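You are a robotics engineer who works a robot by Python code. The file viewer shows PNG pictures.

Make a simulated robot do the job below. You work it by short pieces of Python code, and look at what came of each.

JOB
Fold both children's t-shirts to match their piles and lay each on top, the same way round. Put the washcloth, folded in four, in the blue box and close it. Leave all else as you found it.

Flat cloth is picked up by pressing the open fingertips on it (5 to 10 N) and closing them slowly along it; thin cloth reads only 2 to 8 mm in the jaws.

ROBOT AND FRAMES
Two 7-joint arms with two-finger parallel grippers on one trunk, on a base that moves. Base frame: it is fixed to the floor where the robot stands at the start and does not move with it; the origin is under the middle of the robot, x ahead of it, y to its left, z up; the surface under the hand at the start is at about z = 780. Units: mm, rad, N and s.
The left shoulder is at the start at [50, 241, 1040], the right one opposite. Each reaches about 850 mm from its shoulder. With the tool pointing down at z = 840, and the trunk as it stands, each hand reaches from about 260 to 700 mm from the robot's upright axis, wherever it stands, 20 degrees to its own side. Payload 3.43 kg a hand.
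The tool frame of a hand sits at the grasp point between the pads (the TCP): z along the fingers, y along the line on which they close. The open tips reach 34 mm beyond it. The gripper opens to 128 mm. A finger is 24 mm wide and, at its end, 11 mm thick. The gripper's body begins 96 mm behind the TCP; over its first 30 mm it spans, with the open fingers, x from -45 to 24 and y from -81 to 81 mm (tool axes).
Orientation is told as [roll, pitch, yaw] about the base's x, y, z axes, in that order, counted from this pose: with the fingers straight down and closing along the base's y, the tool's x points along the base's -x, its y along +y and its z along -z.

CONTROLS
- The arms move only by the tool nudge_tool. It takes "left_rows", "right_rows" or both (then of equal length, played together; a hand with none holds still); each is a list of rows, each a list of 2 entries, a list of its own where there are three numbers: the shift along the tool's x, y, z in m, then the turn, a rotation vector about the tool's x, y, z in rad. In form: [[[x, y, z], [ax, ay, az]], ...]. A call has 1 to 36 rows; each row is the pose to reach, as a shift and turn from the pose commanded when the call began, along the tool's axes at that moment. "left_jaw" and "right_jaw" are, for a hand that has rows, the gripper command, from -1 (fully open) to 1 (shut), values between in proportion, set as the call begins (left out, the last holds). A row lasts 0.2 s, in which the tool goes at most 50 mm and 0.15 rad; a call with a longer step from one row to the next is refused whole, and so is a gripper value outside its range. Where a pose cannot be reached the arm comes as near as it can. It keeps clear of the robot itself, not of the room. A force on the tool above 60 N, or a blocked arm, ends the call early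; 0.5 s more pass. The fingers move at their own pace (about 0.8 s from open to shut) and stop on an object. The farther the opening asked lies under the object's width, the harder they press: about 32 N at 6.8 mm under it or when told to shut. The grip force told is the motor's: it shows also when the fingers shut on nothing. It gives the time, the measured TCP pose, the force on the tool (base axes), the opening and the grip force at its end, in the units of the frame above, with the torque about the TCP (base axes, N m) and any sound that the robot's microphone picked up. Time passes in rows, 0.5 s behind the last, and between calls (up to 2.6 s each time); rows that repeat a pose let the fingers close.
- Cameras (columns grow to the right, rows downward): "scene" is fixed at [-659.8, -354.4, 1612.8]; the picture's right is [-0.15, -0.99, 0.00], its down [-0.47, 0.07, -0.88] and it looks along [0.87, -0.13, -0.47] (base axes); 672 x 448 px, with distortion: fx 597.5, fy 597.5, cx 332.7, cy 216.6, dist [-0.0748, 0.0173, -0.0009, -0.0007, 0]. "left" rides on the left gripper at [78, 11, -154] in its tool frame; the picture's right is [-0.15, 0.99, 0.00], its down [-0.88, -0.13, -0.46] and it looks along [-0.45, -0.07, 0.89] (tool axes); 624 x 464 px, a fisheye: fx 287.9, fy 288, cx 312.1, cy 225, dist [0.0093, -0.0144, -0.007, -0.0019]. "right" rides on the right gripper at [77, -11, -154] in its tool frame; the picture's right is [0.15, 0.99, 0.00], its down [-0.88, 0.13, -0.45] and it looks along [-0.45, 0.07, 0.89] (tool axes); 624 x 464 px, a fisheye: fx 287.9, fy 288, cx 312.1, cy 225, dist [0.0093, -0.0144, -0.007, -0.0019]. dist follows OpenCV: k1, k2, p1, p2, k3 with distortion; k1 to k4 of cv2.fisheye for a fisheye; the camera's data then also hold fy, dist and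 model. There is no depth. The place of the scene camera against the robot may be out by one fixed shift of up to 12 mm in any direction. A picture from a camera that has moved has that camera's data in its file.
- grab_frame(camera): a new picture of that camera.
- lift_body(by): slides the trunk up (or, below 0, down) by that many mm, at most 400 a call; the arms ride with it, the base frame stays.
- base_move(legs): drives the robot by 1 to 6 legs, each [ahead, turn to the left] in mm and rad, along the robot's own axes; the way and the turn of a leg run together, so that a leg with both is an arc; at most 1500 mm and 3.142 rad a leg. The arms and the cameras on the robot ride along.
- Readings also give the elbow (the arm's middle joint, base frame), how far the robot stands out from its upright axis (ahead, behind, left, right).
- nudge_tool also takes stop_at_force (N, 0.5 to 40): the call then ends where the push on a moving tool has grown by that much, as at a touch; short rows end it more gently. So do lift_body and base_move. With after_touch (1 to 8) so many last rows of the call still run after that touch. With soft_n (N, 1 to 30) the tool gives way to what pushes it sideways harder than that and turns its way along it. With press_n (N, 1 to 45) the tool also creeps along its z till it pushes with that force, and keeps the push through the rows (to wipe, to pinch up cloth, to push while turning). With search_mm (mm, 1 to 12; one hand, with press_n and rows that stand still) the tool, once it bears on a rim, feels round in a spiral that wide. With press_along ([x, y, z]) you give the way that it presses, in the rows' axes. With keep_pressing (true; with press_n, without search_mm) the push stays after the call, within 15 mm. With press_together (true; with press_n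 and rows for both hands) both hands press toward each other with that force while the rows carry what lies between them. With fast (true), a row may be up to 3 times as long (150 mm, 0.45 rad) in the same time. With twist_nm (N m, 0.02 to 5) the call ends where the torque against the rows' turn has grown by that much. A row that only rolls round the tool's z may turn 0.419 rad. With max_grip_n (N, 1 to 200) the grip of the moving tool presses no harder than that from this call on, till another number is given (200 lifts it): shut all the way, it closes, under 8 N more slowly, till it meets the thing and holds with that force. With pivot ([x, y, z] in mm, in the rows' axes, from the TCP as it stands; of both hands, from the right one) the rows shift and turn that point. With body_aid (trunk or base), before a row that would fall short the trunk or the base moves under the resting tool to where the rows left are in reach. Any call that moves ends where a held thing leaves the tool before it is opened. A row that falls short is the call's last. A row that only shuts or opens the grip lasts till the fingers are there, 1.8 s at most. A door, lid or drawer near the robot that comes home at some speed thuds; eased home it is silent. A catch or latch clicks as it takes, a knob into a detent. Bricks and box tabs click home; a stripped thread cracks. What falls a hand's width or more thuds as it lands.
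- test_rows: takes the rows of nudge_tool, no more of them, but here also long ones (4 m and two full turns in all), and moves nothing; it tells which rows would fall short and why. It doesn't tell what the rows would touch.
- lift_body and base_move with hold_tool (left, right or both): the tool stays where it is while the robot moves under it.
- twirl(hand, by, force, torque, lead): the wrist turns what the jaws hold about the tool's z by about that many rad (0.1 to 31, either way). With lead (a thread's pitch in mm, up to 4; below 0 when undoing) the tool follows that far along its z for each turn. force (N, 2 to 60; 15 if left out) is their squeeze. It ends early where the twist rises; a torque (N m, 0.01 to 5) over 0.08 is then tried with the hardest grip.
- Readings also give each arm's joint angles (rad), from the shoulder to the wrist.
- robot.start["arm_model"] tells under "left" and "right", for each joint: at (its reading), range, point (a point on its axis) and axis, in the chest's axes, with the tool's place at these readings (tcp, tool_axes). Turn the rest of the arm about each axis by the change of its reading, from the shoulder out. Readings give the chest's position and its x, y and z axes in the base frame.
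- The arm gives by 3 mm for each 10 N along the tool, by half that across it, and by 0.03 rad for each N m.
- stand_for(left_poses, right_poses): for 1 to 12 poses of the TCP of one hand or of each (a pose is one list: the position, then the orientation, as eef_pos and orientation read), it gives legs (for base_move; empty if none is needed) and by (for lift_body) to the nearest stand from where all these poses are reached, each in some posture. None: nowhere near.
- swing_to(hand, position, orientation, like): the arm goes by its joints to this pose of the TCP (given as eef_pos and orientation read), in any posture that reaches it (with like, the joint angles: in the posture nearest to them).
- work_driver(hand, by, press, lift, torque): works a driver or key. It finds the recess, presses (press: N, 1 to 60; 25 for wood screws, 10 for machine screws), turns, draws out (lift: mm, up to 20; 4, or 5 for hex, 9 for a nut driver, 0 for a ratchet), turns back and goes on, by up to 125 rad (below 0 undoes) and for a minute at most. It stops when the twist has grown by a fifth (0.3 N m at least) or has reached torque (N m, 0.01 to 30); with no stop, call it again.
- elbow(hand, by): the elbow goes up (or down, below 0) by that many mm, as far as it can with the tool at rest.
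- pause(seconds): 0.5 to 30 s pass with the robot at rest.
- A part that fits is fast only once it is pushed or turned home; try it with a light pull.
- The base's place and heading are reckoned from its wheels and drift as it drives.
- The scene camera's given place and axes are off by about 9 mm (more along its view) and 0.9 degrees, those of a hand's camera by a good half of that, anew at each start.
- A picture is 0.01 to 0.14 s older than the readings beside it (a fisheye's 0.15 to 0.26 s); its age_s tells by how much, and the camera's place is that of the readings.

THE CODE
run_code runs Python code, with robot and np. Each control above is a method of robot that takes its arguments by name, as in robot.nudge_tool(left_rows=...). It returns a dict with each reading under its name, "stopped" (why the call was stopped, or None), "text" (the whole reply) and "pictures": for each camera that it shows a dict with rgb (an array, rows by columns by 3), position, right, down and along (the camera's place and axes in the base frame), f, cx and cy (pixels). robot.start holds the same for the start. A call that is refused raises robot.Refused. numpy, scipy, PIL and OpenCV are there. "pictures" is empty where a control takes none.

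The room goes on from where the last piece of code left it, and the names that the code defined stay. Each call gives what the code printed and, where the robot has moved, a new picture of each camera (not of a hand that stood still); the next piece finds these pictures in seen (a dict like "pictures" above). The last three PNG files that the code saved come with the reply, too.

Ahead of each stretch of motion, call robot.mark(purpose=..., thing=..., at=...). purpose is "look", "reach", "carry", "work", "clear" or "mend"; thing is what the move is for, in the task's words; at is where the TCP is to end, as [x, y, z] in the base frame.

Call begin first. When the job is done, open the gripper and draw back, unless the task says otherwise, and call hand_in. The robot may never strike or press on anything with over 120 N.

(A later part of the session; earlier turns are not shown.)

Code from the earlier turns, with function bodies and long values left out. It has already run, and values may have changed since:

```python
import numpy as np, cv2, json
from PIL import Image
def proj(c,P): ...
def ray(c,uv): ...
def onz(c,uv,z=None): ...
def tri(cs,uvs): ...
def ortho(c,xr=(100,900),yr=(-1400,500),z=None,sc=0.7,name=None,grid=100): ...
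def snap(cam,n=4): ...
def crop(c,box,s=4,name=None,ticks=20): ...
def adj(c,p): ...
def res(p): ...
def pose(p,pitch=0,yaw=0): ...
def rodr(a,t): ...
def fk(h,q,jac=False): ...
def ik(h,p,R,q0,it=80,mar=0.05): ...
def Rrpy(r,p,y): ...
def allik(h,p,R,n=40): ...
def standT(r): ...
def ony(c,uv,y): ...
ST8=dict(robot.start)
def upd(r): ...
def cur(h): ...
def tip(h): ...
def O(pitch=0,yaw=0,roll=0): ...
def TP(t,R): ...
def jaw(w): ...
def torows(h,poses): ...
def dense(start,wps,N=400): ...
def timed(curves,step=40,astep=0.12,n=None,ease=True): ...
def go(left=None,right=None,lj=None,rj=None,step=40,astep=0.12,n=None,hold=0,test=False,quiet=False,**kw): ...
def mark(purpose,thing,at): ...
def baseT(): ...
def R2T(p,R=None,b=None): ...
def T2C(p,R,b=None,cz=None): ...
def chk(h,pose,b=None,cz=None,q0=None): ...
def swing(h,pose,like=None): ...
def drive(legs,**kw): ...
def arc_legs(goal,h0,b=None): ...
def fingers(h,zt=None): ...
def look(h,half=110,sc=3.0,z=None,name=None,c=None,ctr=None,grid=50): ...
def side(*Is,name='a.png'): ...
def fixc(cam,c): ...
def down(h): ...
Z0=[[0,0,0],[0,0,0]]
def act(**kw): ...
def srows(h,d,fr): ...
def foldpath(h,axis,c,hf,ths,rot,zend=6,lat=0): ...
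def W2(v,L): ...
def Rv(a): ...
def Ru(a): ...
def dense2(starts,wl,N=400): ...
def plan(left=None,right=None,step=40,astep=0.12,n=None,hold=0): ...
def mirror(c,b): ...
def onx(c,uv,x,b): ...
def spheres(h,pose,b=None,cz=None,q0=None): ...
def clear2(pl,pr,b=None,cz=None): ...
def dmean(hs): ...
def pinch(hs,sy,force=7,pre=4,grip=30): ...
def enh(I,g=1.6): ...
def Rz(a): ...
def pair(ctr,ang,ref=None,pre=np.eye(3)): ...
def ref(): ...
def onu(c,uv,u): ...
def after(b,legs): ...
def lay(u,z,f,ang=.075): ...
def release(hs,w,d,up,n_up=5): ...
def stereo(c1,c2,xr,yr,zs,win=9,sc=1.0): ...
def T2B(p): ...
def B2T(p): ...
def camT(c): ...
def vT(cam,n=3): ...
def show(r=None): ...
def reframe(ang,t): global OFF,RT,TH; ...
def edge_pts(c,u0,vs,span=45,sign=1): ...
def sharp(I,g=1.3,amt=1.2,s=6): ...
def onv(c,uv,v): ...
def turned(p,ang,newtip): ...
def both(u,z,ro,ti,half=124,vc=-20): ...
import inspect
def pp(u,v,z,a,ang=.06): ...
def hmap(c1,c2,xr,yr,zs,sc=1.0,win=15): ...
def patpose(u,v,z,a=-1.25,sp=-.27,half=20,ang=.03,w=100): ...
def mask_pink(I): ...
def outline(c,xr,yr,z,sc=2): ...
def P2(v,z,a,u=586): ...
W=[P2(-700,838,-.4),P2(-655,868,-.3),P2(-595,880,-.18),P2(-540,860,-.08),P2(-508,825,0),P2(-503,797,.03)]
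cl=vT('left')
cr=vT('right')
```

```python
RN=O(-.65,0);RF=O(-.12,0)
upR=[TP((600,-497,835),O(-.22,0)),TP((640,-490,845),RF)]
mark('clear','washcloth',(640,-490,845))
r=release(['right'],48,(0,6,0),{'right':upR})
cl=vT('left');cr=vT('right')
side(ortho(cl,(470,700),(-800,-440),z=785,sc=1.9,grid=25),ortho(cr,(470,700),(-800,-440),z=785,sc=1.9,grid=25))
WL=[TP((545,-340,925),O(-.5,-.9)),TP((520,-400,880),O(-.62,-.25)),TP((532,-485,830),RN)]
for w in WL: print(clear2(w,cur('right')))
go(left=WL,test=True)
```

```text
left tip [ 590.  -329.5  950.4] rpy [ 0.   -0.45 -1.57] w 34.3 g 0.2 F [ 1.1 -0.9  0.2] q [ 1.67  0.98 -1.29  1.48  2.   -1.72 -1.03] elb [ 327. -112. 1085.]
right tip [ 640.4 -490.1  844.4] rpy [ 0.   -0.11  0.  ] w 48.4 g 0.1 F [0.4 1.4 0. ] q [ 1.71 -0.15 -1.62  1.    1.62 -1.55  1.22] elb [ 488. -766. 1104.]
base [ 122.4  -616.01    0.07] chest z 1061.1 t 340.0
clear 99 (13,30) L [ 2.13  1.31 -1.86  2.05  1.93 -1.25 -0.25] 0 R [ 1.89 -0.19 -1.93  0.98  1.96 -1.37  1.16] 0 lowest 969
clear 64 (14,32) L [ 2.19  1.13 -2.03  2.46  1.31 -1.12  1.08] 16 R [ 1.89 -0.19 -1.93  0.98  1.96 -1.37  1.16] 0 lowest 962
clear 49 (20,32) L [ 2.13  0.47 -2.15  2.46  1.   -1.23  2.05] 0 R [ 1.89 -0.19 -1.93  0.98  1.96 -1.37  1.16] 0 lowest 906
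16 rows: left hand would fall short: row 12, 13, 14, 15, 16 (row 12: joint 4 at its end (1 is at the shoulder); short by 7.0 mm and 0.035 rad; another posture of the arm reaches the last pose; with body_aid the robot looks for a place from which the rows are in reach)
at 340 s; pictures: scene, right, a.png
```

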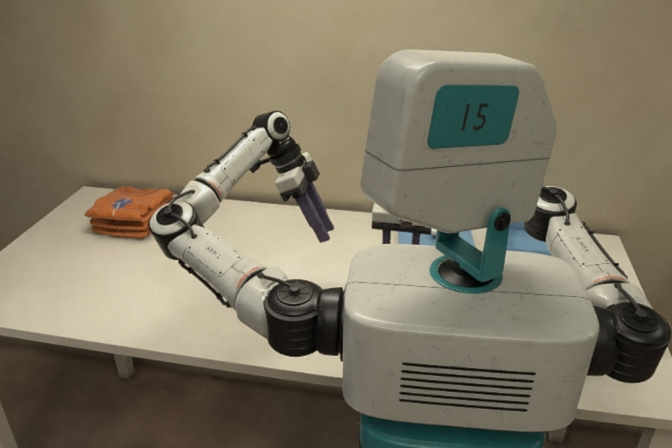

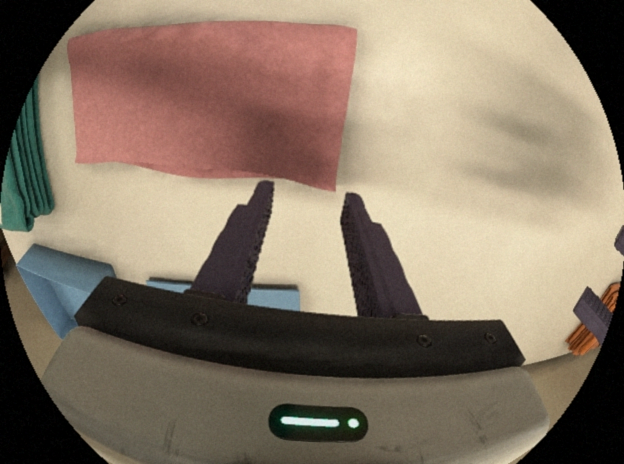

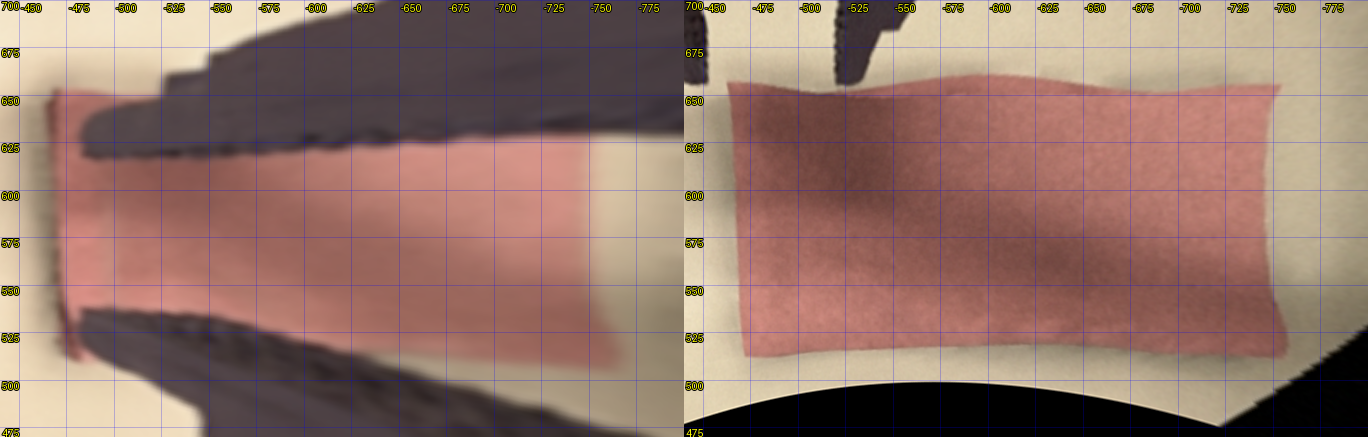

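```python
RN=Ru(-.07)@O(-.6,0);RF=Ru(-.07)@O(-.06,0)
FR=TP((635,-493,812),RF)
WL=[TP((560,-360,925),O(-.4,-.95)),TP((548,-440,880),O(-.5,-.35)),TP((537,-499,815),RN)]
for w in WL: print(clear2(w,FR))
go(left=WL,right=[TP((639,-491,835),O(-.1,0)),TP((637,-492,825),Ru(-.04)@O(-.08,0)),FR],test=True)
for v,z,a in[(-515,785,-.2),(-600,865,-.15),(-690,805,-.35)]:
    print('  ',v,a,clear2(TP((537,v-6,z),Ru(a)@O(-.6,0)),TP((635,v,z),Ru(a)@O(-.06,0))))
```

```text
clear 57 (13,30) L [ 2.11  1.14 -1.84  1.95  1.94 -1.3  -0.22] 0 R [ 1.81 -0.27 -1.97  0.85  1.97 -1.43  1.11] 0 lowest 933
clear 17 (17,32) L [ 2.2   0.92 -2.04  2.33  1.45 -1.07  1.02] 0 R [ 1.81 -0.27 -1.97  0.85  1.97 -1.43  1.11] 0 lowest 933
clear 35 (20,32) L [ 2.08  0.49 -2.15  2.41  0.99 -1.15  2.04] 0 R [ 1.81 -0.27 -1.97  0.85  1.97 -1.43  1.11] 0 lowest 899
16 rows: every row is in reach
   -515 -0.2 clear 37 (20,32) L [ 1.93  0.52 -2.16  2.4   0.78 -1.11  2.14] 0 R [ 1.75 -0.34 -2.04  0.76  1.93 -1.5   1.09] 0 lowest 866
   -600 -0.15 clear 37 (20,32) L [ 2.2   0.19 -1.98  2.23  1.26 -1.1   2.13] 0 R [ 1.98  0.02 -1.97  1.21  1.98 -1.49  1.14] 0 lowest 947
   -690 -0.35 clear 38 (20,32) L [ 1.96 -0.   -2.01  2.09  0.93 -1.06  2.42] 0 R [ 1.93  0.1  -2.11  1.36  1.86 -1.49  1.17] 0 lowest 874
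at 340 s; pictures: scene
```

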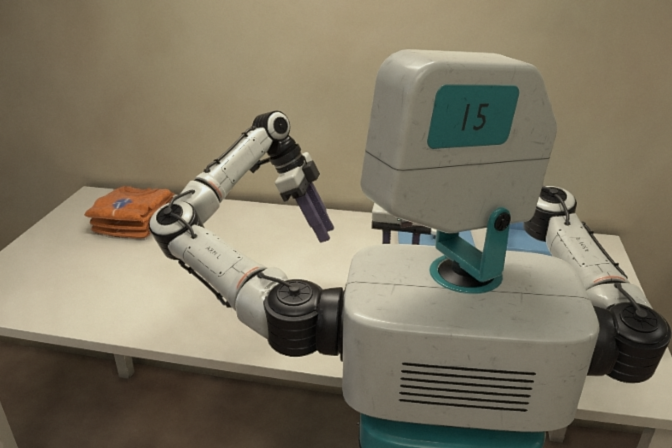

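```python
def pathclear(left,right,step=40,astep=.12):
    cv=dense2([cur('left'),cur('right')],[left,right]);seq=timed(cv,step,astep,None)
    return [clear2(a,b).split(' L')[0][6:] for a,b in zip(*seq)]
WRr=[TP((641,-491,840),O(-.08,0)),TP((639,-492,828),Ru(-.04)@O(-.06,0)),FR]
for mid in[TP((540,-432,855),O(-.56,-.3)),TP((538,-445,850),O(-.58,-.3)),TP((535,-455,850),O(-.58,-.4))]:
    WL=[TP((550,-365,915),O(-.45,-.95)),mid,TP((537,-499,815),RN)]
    print(pathclear(WL,WRr));go(left=WL,right=WRr,test=True)
```

```text
['74 (13,30)', '74 (13,30)', '75 (13,30)', '77 (13,30)', '79 (13,30)', '81 (13,30)', '82 (11,30)', '83 (11,30)', '70 (14,32)', '57 (14,32)', '46 (14,32)', '37 (14,32)', '33 (17,32)', '31 (17,32)', '32 (20,32)', '35 (20,32)']
16 rows: every row is in reach
['74 (13,30)', '75 (13,30)', '76 (13,30)', '78 (13,30)', '79 (13,30)', '82 (13,30)', '82 (11,30)', '82 (11,30)', '69 (14,32)', '55 (14,32)', '46 (14,32)', '40 (17,32)', '35 (17,32)', '33 (20,32)', '33 (20,32)', '35 (20,32)']
16 rows: every row is in reach
['74 (13,30)', '75 (13,30)', '77 (13,30)', '78 (13,30)', '80 (13,30)', '82 (13,30)', '82 (11,30)', '80 (14,32)', '63 (14,32)', '51 (14,32)', '43 (17,32)', '39 (17,32)', '36 (20,32)', '34 (20,32)', '34 (20,32)', '35 (20,32)']
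16 rows: every row is in reach
at 340 s; pictures: scene
```

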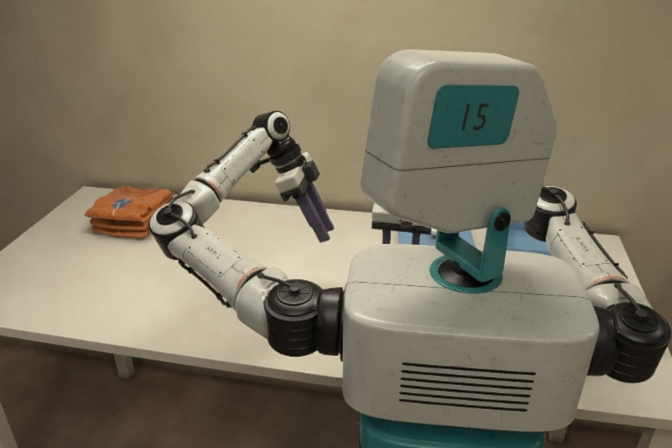

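```python
WL=[TP((550,-365,915),O(-.45,-.95)),TP((538,-445,850),O(-.58,-.3)),TP((537,-499,812),RN)]
mark('reach','washcloth: corners of the left end',(586,-496,812))
go(left=WL,right=WRr,lj=60,rj=60)
side(look('left',90,3.6,z=784,grid=25),look('right',90,3.6,z=784,grid=25))
```

```text
left tip [ 536.7 -498.7  812.5] rpy [-0.09 -0.6   0.05] w 60.1 g 0.0 F [-0.3 -0.1  1.9] q [ 1.45  0.64 -1.58  2.42  0.85 -1.6   1.71] elb [ 403. -183. 1031.]
right tip [ 635.2 -492.9  812. ] rpy [-0.07 -0.06 -0.  ] w 60.5 g 0.0 F [ 1.3  0.  -0.8] q [ 1.65 -0.22 -1.65  0.88  1.61 -1.58  1.17] elb [ 483. -744. 1085.]
base [ 122.4  -616.01    0.07] chest z 1061.9 t 343.6
at 344 s; pictures: scene, right, left, a.png
```

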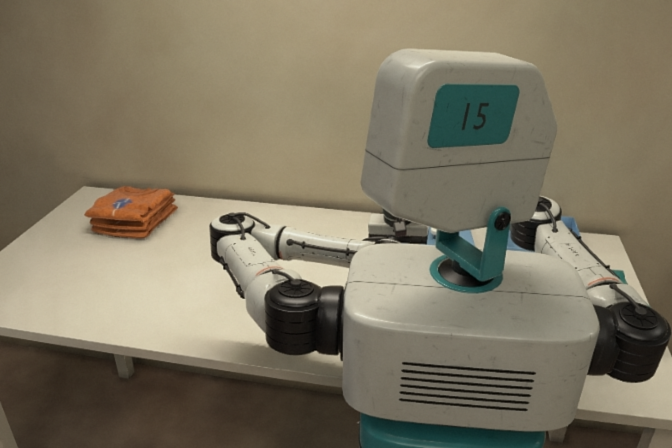

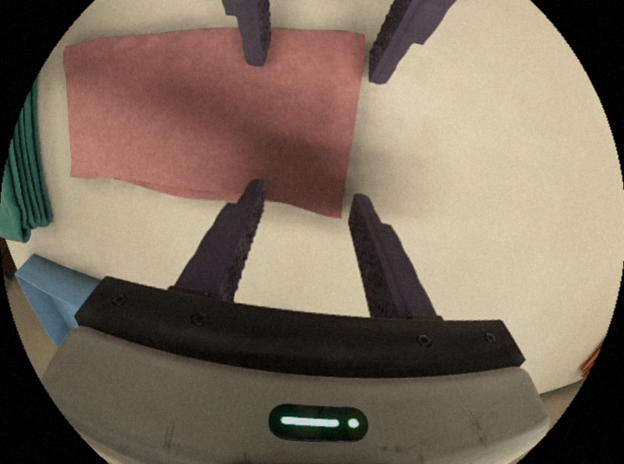

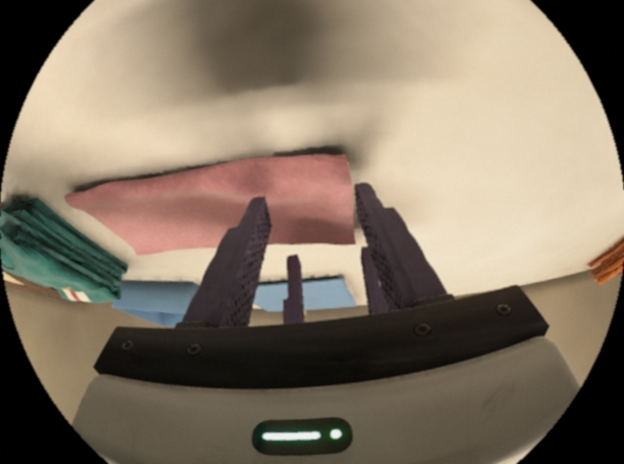

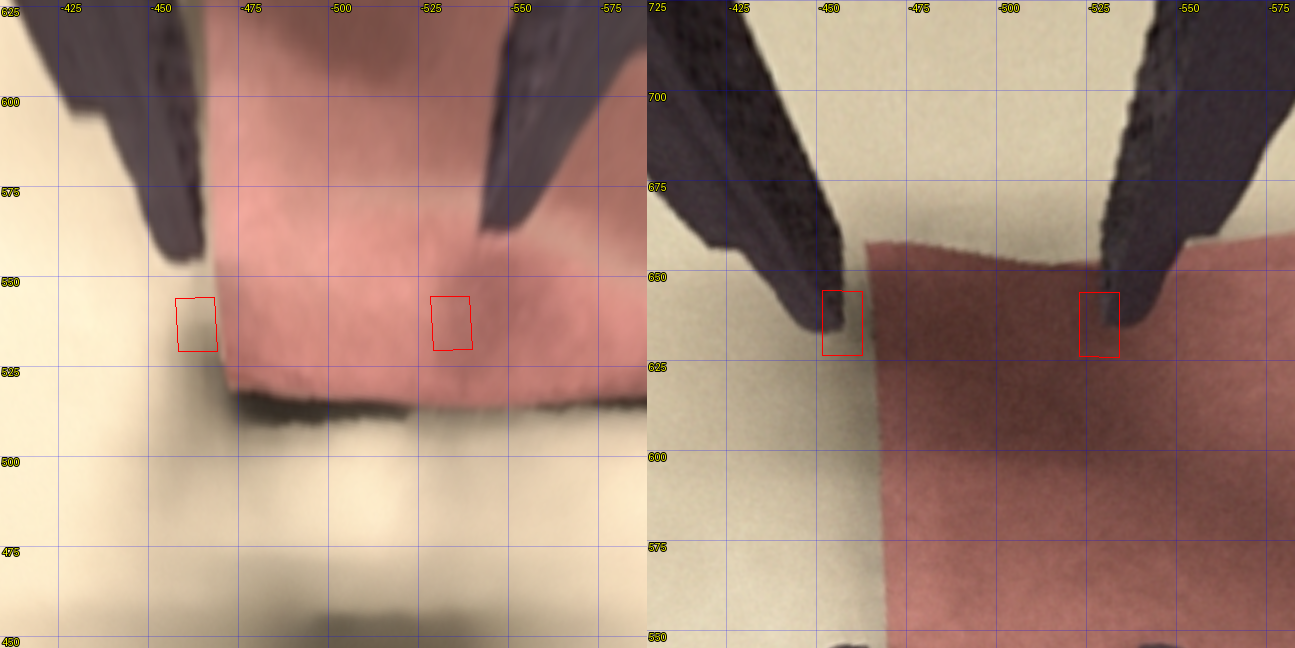

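```python
def PN(v,z,a): return TP((537,v,z),Ru(a)@O(-.6,0))
def PF(v,z,a): return TP((635,v,z),Ru(a)@O(-.06,0))
mark('reach','washcloth: corners of the left end',(586,-496,788))
go(left=[PN(-498,793,-.066)],right=[PF(-493,788,-.062)],n=3,quiet=True)
print(ST8['left_moment'],ST8['right_moment'],ST8['left_contact_force'],ST8['right_contact_force'])
mark('work','washcloth: pinch both layers',(586,-512,786))
hs=['left','right']
r=upd(robot.nudge_tool(left_rows=[Z0]*4,right_rows=[Z0]*4,press_n=10,press_along=dmean(hs)))
print([(h,tip(h).round(1),ST8[h+'_contact_force'],ST8[h+'_moment']) for h in hs])
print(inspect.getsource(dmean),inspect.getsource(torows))
```

```text
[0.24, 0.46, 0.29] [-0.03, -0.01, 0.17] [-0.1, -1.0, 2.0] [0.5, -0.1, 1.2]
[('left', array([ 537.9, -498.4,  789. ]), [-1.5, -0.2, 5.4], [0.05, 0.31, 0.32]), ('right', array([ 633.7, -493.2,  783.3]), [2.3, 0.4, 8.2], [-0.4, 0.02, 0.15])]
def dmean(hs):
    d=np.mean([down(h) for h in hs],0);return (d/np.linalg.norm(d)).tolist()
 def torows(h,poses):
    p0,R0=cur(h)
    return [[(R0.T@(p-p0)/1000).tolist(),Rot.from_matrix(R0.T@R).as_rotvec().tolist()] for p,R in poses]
at 346 s; pictures: scene, right, left
```

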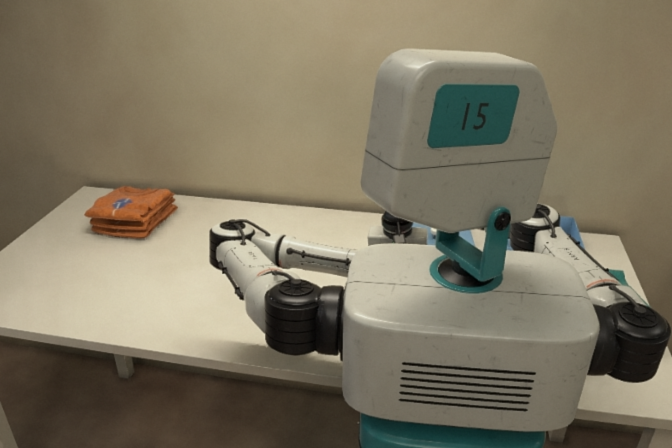

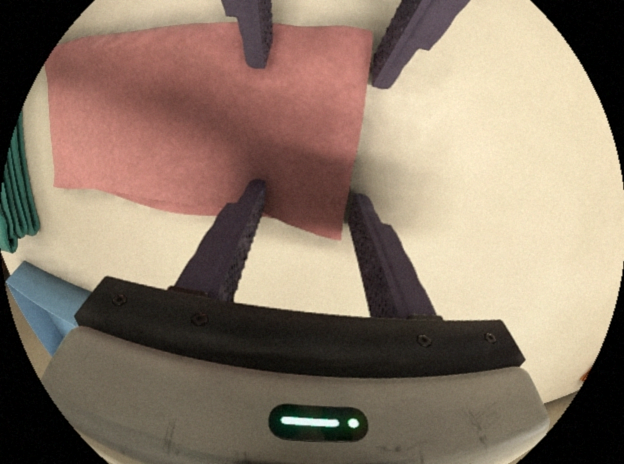

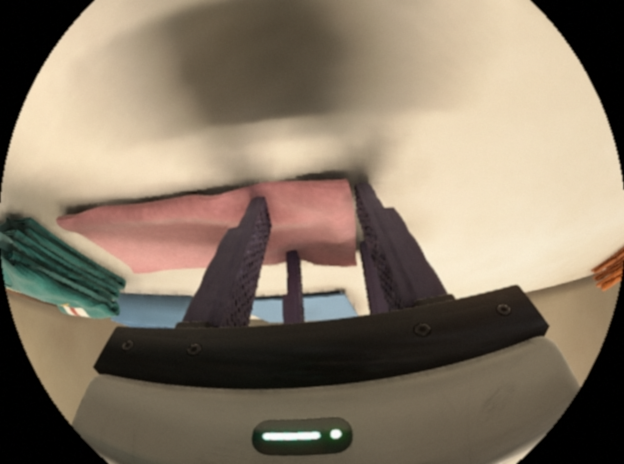

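```python
def rollrows(h,dv,da,fr):
    t=tip(h);p,R=cur(h);out=[]
    for f in fr:
        R1=Ru(da*f)@R;p1=TP(t+np.array([0,dv*f,0]),R1)[0];out.append((p1,R1))
    return torows(h,out)
fr=[.55,1,1]
r=act(left_rows=rollrows('left',-10,-.05,fr),right_rows=rollrows('right',-10,-.05,fr),left_jaw=jaw(36),right_jaw=jaw(36),press_n=10,press_along=dmean(hs))
print([(h,ST8[h+'_moment']) for h in hs])
cl=vT('left');cr=vT('right')
side(sharp(Image.fromarray(cl['rgb']).crop((212,130,412,310)).resize((750,675),Image.LANCZOS)),sharp(Image.fromarray(cr['rgb']).crop((170,10,450,262)).resize((750,675),Image.LANCZOS)))
```

```text
left tip [ 538.9 -508.2  788.7] rpy [-0.14 -0.59  0.07] w 33.9 g 0.0 F [-1.9 -0.7  6.4] q [ 1.38  0.65 -1.61  2.4   0.75 -1.53  1.71] elb [ 398. -181. 1012.]
right tip [ 631.7 -500.7  783.3] rpy [-0.11 -0.06  0.01] w 36.3 g 0.1 F [1.1 3.2 7.4] q [ 1.6  -0.23 -1.68  0.88  1.57 -1.58  1.17] elb [ 482. -741. 1069.]
base [ 122.4  -616.01    0.07] chest z 1061.8 t 346.9
[('left', [0.05, 0.15, 0.39]), ('right', [0.01, 0.3, 0.13])]
at 347 s; pictures: scene, right, left, a.png
```

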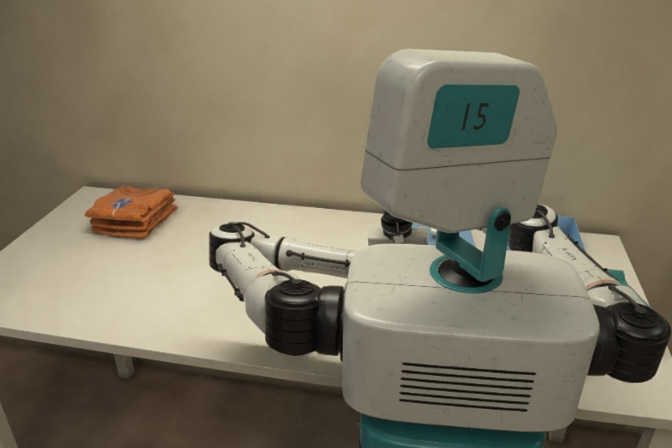

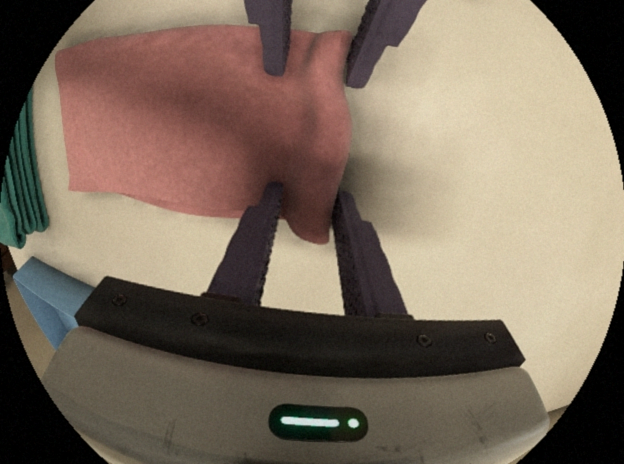

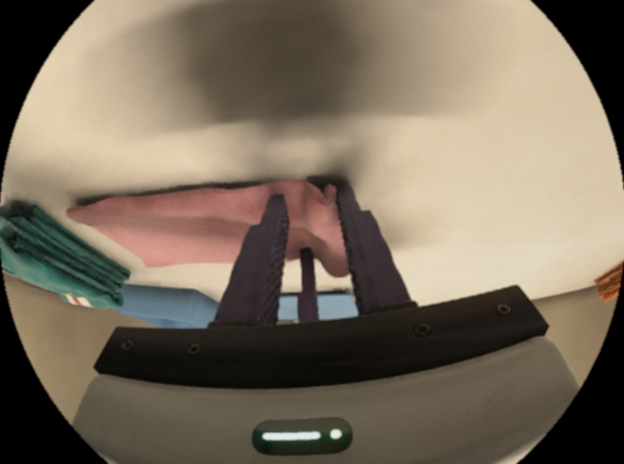

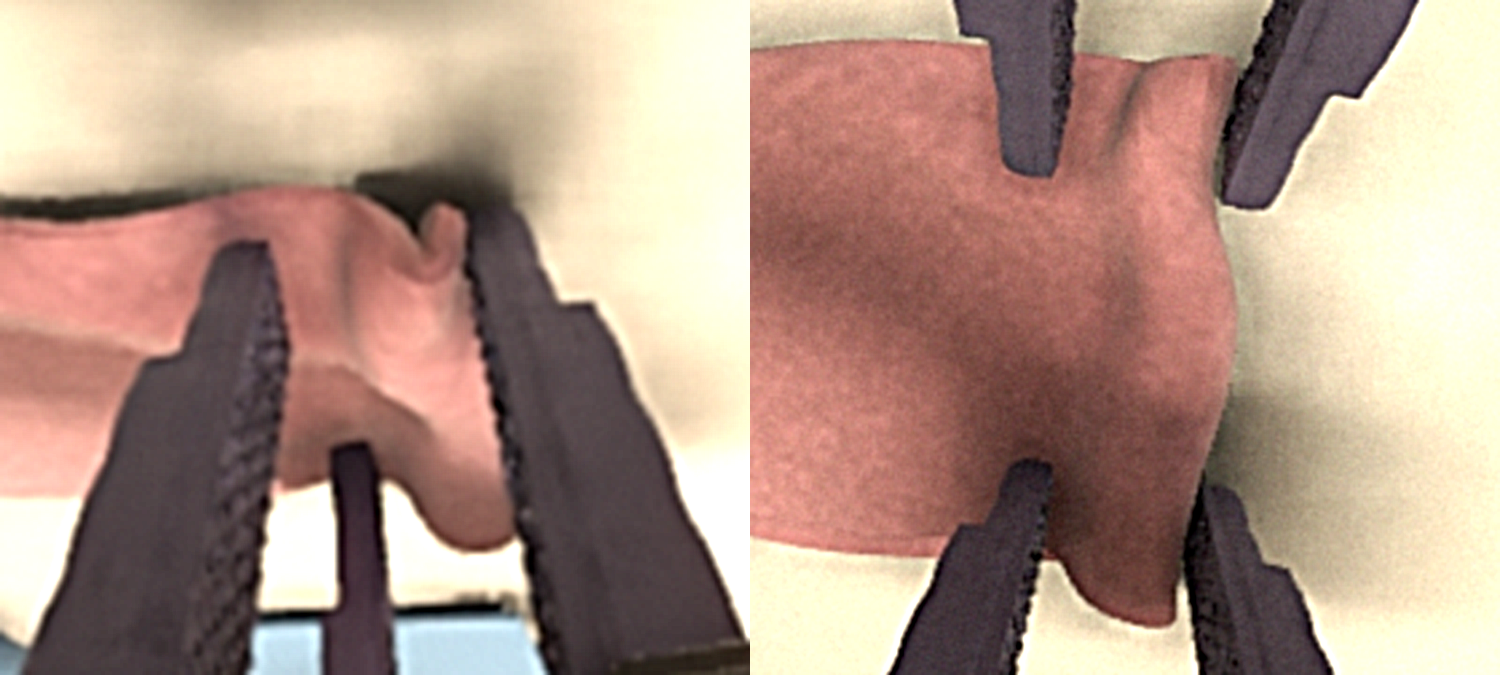

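```python
fr=[.4,.8,1,1,1]
r=act(left_rows=rollrows('left',-10,-.05,fr),right_rows=rollrows('right',-10,-.06,fr),left_jaw=1,right_jaw=1,max_grip_n=30,press_n=8,press_along=dmean(hs))
cl=vT('left');cr=vT('right')
side(sharp(Image.fromarray(cl['rgb']).crop((212,130,412,310)).resize((750,675),Image.LANCZOS)),sharp(Image.fromarray(cr['rgb']).crop((170,10,450,262)).resize((750,675),Image.LANCZOS)))
ortho(cr,(470,700),(-800,-440),z=784,sc=2.5,grid=25,name='b.png')
```

```text
left tip [ 540.2 -517.8  789.7] rpy [-0.2  -0.6   0.11] w 9.8 g 31.5 F [-1.1  1.2  7.8] q [ 1.36  0.66 -1.6   2.4   0.72 -1.5   1.73] elb [ 396. -179. 1007.]
right tip [ 631.7 -512.7  783.7] rpy [-0.18 -0.06  0.02] w 14.4 g 31.6 F [1.2 2.  8.7] q [ 1.61 -0.26 -1.7   0.84  1.56 -1.63  1.16] elb [ 479. -731. 1070.]
base [ 122.4  -616.01    0.07] chest z 1061.9 t 349.0
at 349 s; pictures: scene, right, left, a.png, b.png
```

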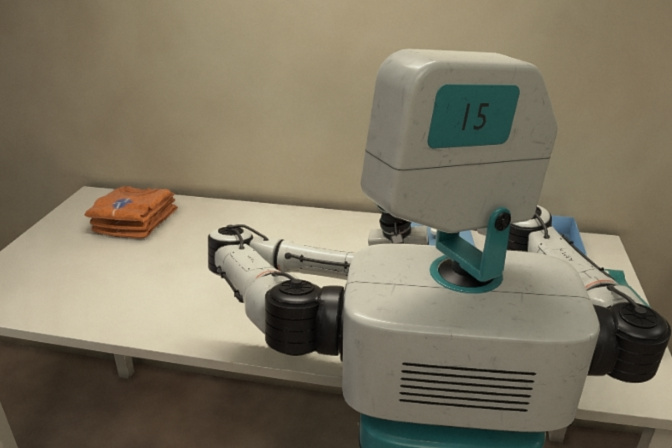

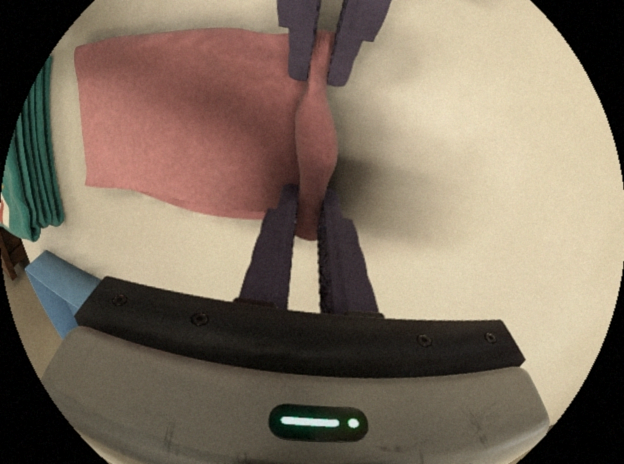

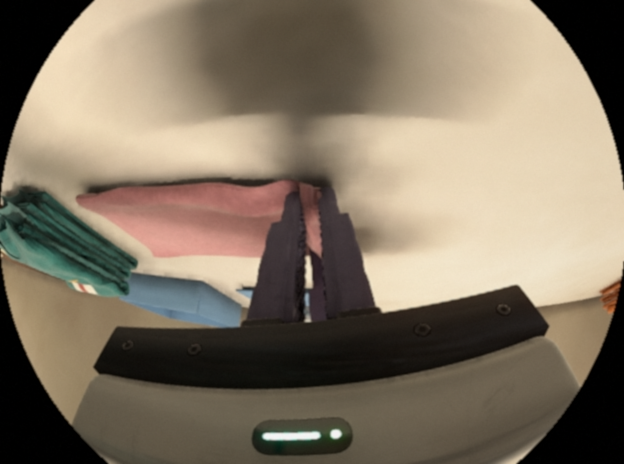

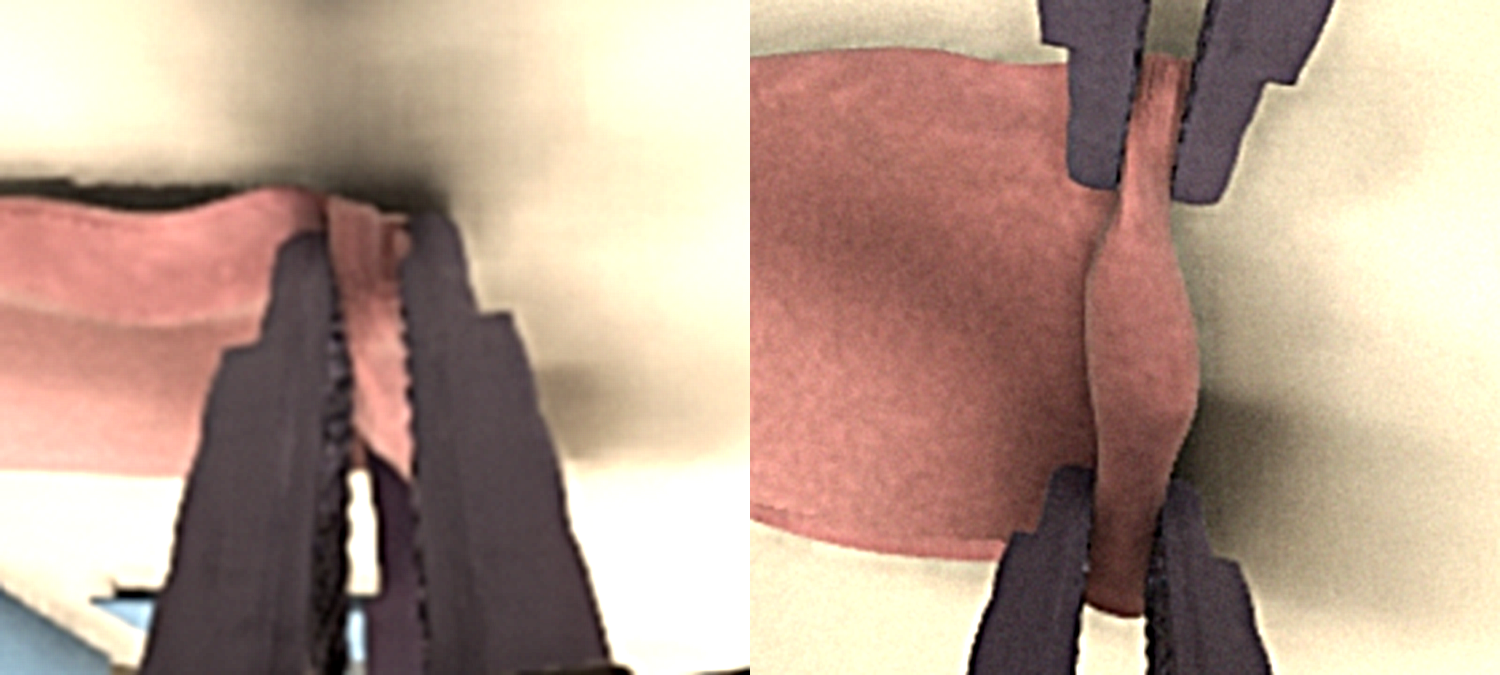

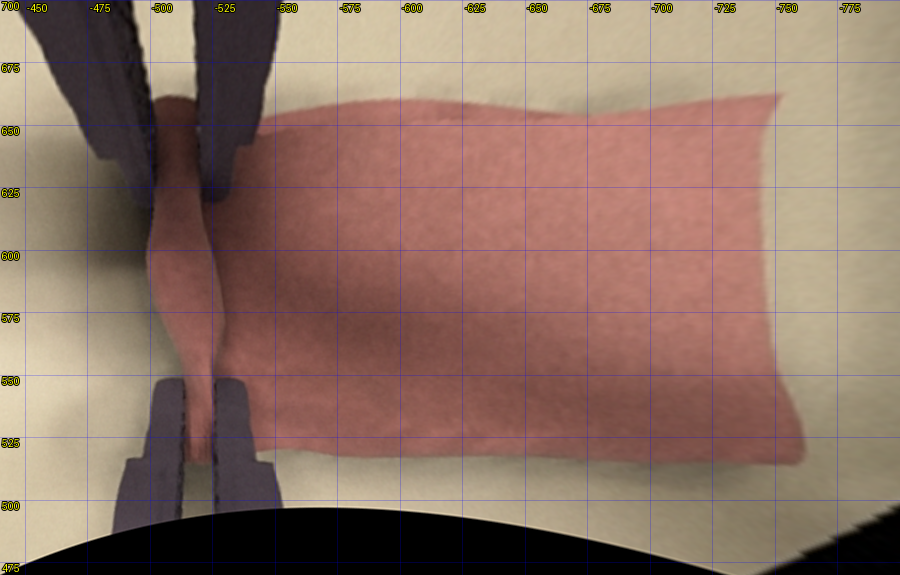

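```python
def boxdist(h,pose,lo,hi):
    p,R=pose;pts=[[x,y,z] for x in(-45,24) for y in(-81,-40,0,40,81) for z in(-96,-126,-160)]+[[x,y,z] for x in(60,100) for y in(-35,35) for z in(-135,-185)]
    P=p+np.array(pts)@R.T;d=np.maximum(np.maximum(np.array(lo)-P,P-np.array(hi)),0);return np.linalg.norm(d,axis=1).min().round()
GP=((485,-1035,780),(740,-815,856))
arc=[(0.04,815,-.18),(.22,845,-.2),(.5,857,-.26),(.76,846,-.33),(.93,825,-.38),(1,808,-.4)]
wl=[TP((540,-518-179*f,z+4),Ru(a)@O(-.6,0)) for f,z,a in arc];wr=[TP((633,-513-175*f,z),Ru(a)@O(-.06,0)) for f,z,a in arc]
print(boxdist('left',wl[-1],*GP),boxdist('right',wr[-1],*GP));print(pathclear(wl,wr,22))
go(left=wl,right=wr,step=22,test=True)
```

```text
115.0 144.0
['29 (20,32)', '30 (20,32)', '31 (20,32)', '31 (20,32)', '31 (20,32)', '31 (20,32)', '31 (20,32)', '32 (20,32)', '32 (20,32)', '32 (20,32)', '33 (20,32)', '33 (20,32)', '33 (20,32)']
13 rows: every row is in reach
at 349 s; pictures: scene
```

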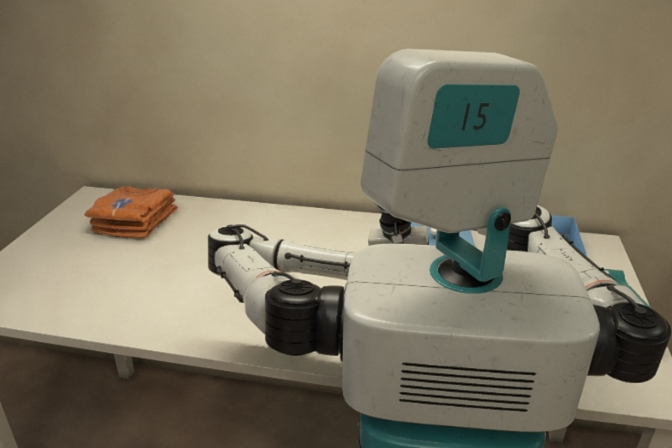

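```python
def mkarc(aN,aF,pn=-.6,pf=-.06):
    arc=[(0.04,815,.05),(.22,845,.25),(.5,857,.55),(.76,846,.8),(.93,825,.95),(1,808,1)]
    wl=[TP((540,-518-179*f,z+4),Ru(-.18+(aN+.18)*g)@O(-.6+(pn+.6)*g,0)) for f,z,g in arc];wr=[TP((633,-513-175*f,z),Ru(-.18+(aF+.18)*g)@O(-.06+(pf+.06)*g,0)) for f,z,g in arc]
    return wl,wr
for aN,aF in[(.15,.15),(.2,.35),(.3,.4),(.4,.45)]:
    wl,wr=mkarc(aN,aF)
    print(aN,aF,boxdist('left',wl[-1],*GP),boxdist('right',wr[-1],*GP),clear2(wl[-1],wr[-1]));print(pathclear(wl,wr,22))
    go(left=wl,right=wr,step=22,test=True)
```

```text
0.15 0.15 58.0 72.0 clear 30 (20,32) L [ 2.07 -0.35 -1.97  1.72  1.45 -1.3   1.96] 0 R [ 1.92  0.53 -2.01  1.64  1.88 -1.15  1.07] 0 lowest 898
['29 (20,32)', '30 (20,32)', '31 (20,32)', '31 (20,32)', '30 (20,32)', '30 (20,32)', '30 (20,32)', '30 (20,32)', '30 (20,32)', '30 (20,32)', '30 (20,32)', '30 (20,32)', '30 (20,32)', '30 (20,32)']
14 rows: every row is in reach
0.2 0.35 54.0 45.0 clear 27 (17,32) L [ 1.98 -0.35 -1.92  1.68  1.4  -1.43  1.91] 0 R [ 1.85  0.69 -1.96  1.7   1.92 -1.02  0.96] 0 lowest 894
['29 (20,32)', '30 (20,32)', '30 (20,32)', '30 (20,32)', '30 (20,32)', '29 (20,32)', '29 (20,32)', '29 (20,32)', '29 (20,32)', '29 (17,32)', '28 (17,32)', '27 (17,32)', '27 (17,32)', '27 (17,32)']
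14 rows: every row is in reach
0.3 0.4 46.0 39.0 clear 28 (20,32) L [ 1.71 -0.35 -1.77  1.59  1.19 -1.75  1.76] 0 R [ 1.83  0.73 -1.94  1.7   1.94 -0.99  0.93] 0 lowest 886
['29 (20,32)', '30 (20,32)', '30 (20,32)', '30 (20,32)', '30 (20,32)', '29 (20,32)', '29 (20,32)', '29 (20,32)', '28 (20,32)', '28 (20,32)', '28 (20,32)', '28 (20,32)', '28 (20,32)', '28 (20,32)']
14 rows: left hand would fall short: row 13, 14 (row 13: the arm would meet the robot's body; short by 8.0 mm and 0.017 rad; no clear posture reaches the last pose from here; it does with the tool turned by [-0.192, -0.087, -0.157] rad about the base axes; with body_aid the robot looks for a place from which the rows are in reach)
0.4 0.45 40.0 32.0 clear 27 (20,32) L [ 1.51 -0.35 -1.67  1.55  0.98 -1.96  1.61] 8 R [ 1.81  0.76 -1.93  1.71  1.96 -0.96  0.89] 0 lowest 876
['29 (20,32)', '30 (20,32)', '30 (20,32)', '30 (20,32)', '30 (20,32)', '29 (20,32)', '29 (20,32)', '29 (20,32)', '28 (20,32)', '28 (20,32)', '28 (20,32)', '28 (20,32)', '27 (20,32)', '27 (20,32)']
14 rows: left hand would fall short: row 12, 13, 14 (row 12: the arm would meet the robot's body; short by 10.0 mm and 0.017 rad; no clear posture reaches the last pose from here; it does with the tool turned by [-0.192, -0.07, -0.175] rad about the base axes; with body_aid the robot looks for a place from which the rows are in reach)
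at 349 s; pictures: scene
```

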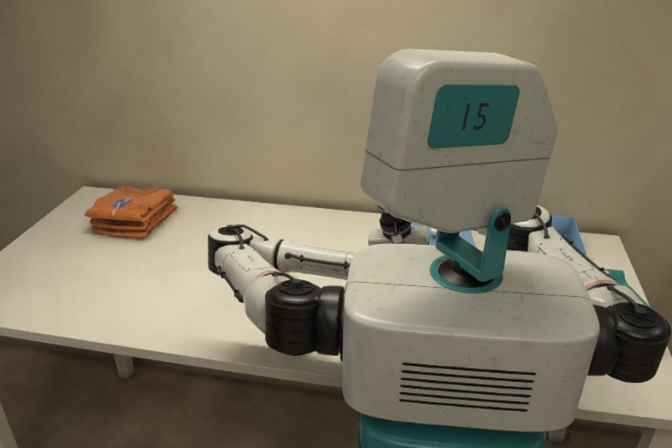

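```python
wl,wr=mkarc(.15,.3)
mark('work','washcloth: fold in four',(586,-692,810))
go(left=wl,right=wr,step=22)
cl=vT('left');cr=vT('right')
side(ortho(cr,(470,700),(-800,-540),z=788,sc=2.8,grid=25),sharp(Image.fromarray(cl['rgb']).crop((212,130,452,330)).resize((770,644),Image.LANCZOS)))
```

```text
left tip [ 540.  -697.4  807.9] rpy [ 0.18 -0.58 -0.09] w 9.0 g 29.3 F [ 0.6 -0.3  4.4] q [ 1.62 -0.24 -1.7   1.72  1.07 -1.74  1.83] elb [ 461. -441. 1072.]
right tip [ 633.1 -688.3  802.6] rpy [ 0.3  -0.05 -0.02] w 13.3 g 26.6 F [-0.1  0.4  0.8] q [ 1.49  0.71 -1.47  1.7   1.62 -1.33  1.06] elb [  455. -1020.  1045.]
base [ 122.4  -616.01    0.07] chest z 1061.5 t 352.2
at 352 s; pictures: scene, right, left, a.png
```

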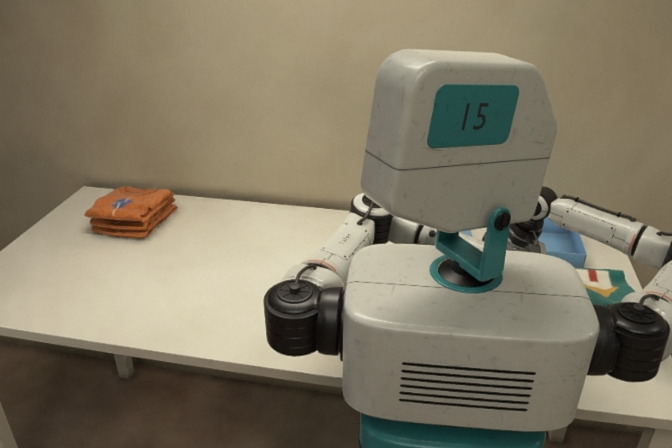

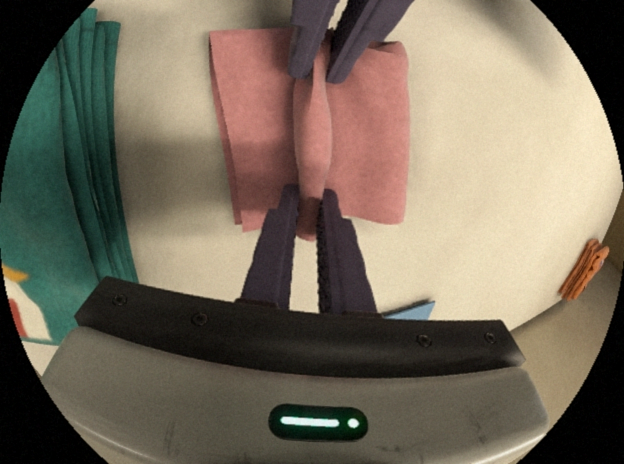

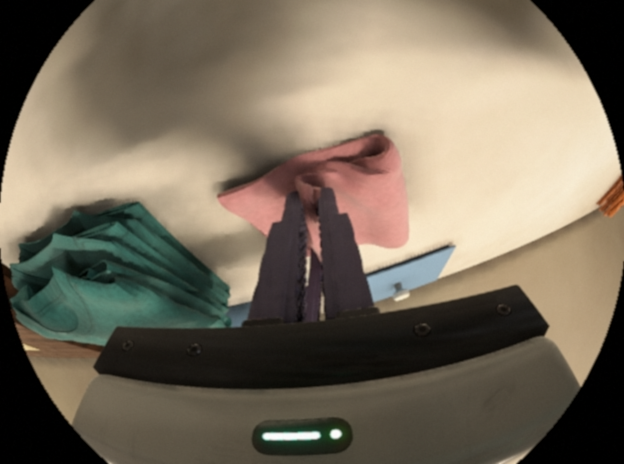

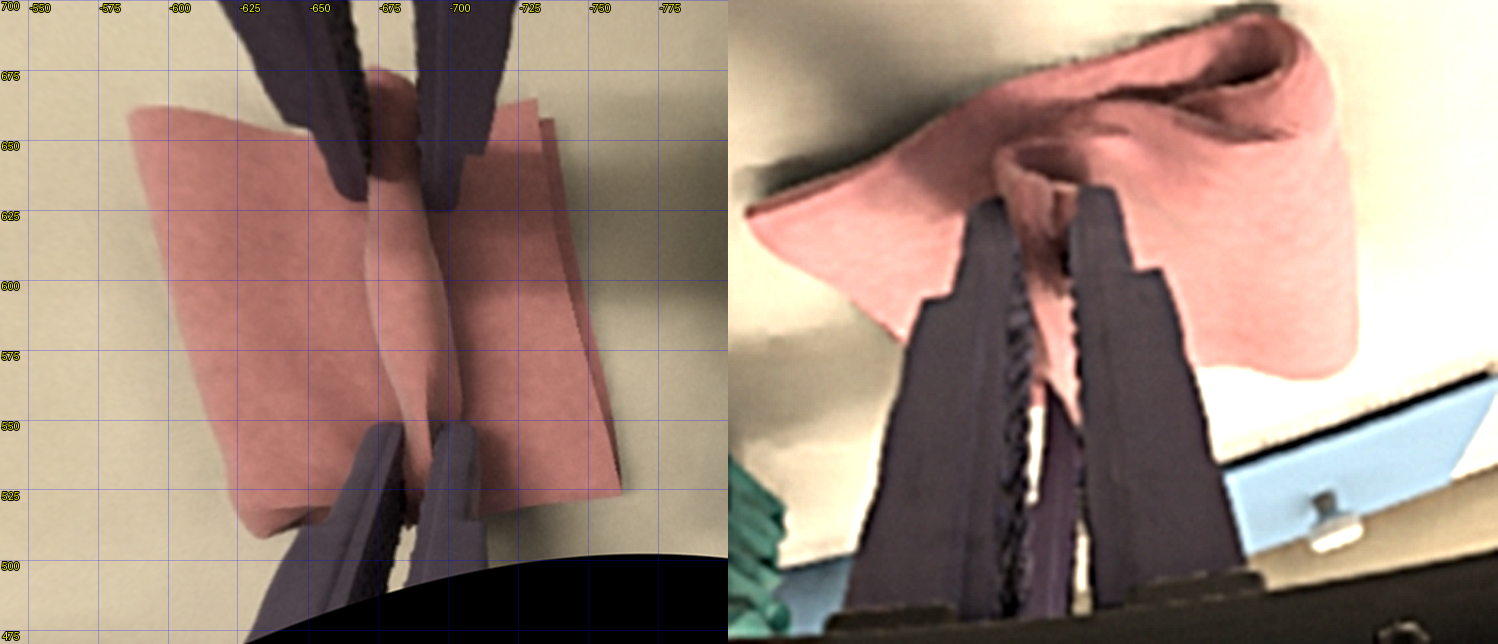

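```python
up={'left':[TP((530,-706,858),Ru(.1)@O(-.6,0)),TP((525,-600,890),O(-.58,-.15)),TP((550,-430,925),O(-.45,-.8))],
    'right':[TP((640,-704,855),Ru(.25)@O(-.06,0)),TP((640,-695,880),Ru(.15)@O(-.08,0)),TP((630,-680,895),Ru(.05)@O(-.12,0))]}
cv=[dense(cur(h),up[h]) for h in hs];seq=timed(cv,35,.12)
print([clear2(a,b).split(' L')[0][6:] for a,b in zip(*seq)])
up['left']=[TP((528,-706,855),Ru(.1)@O(-.6,0)),TP((520,-600,868),O(-.6,-.1)),TP((535,-455,880),O(-.55,-.4)),TP((555,-370,925),O(-.45,-.95))]
cv=[dense(cur(h),up[h]) for h in hs];seq=timed(cv,35,.12)
print([clear2(a,b).split(' L')[0][6:] for a,b in zip(*seq)])
print(robot.test_rows(left_rows=torows('left',seq[0]),right_rows=torows('right',seq[1]))['text'])
```

```text
['24 (17,32)', '25 (17,32)', '33 (14,32)', '43 (14,32)', '63 (14,32)', '89 (14,32)', '115 (14,32)', '138 (14,32)', '158 (14,30)', '168 (14,30)', '176 (14,30)', '181 (14,30)', '183 (14,30)']
['24 (17,32)', '25 (17,32)', '37 (14,32)', '51 (14,32)', '74 (14,32)', '103 (14,32)', '132 (14,32)', '158 (12,13)', '174 (14,30)', '190 (14,30)', '205 (14,30)', '218 (14,30)', '228 (14,30)', '236 (14,30)', '240 (14,30)', '242 (14,30)']
every row is in reach
at 352 s; pictures: scene
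```

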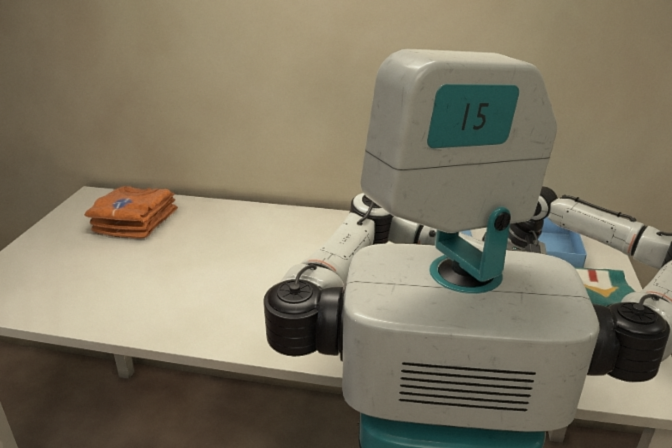

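```python
mark('clear','washcloth',(630,-680,895))
r=release(hs,48,(0,-10,0),up)
cl=vT('left');cr=vT('right')
side(ortho(cr,(470,700),(-800,-540),z=790,sc=2.7,grid=25),ortho(cl,(470,700),(-800,-540),z=790,sc=2.7,grid=25))
```

```text
left tip [ 555.1 -371.1  926.8] rpy [-0.   -0.45 -0.95] w 48.0 g 0.0 F [-1.4 -2.4 -0.2] q [ 1.74  1.18 -1.39  2.02  1.84 -1.4  -0.15] elb [ 271.  -84. 1086.]
right tip [ 629.6 -680.5  895.6] rpy [ 0.05 -0.12 -0.01] w 48.4 g 0.1 F [-0.1  0.5 -0.5] q [ 1.76  0.51 -1.5   1.64  1.66 -1.63  1.22] elb [ 476. -966. 1116.]
base [ 122.4  -616.01    0.07] chest z 1060.2 t 356.5
at 356 s; pictures: scene, right, left, a.png
```

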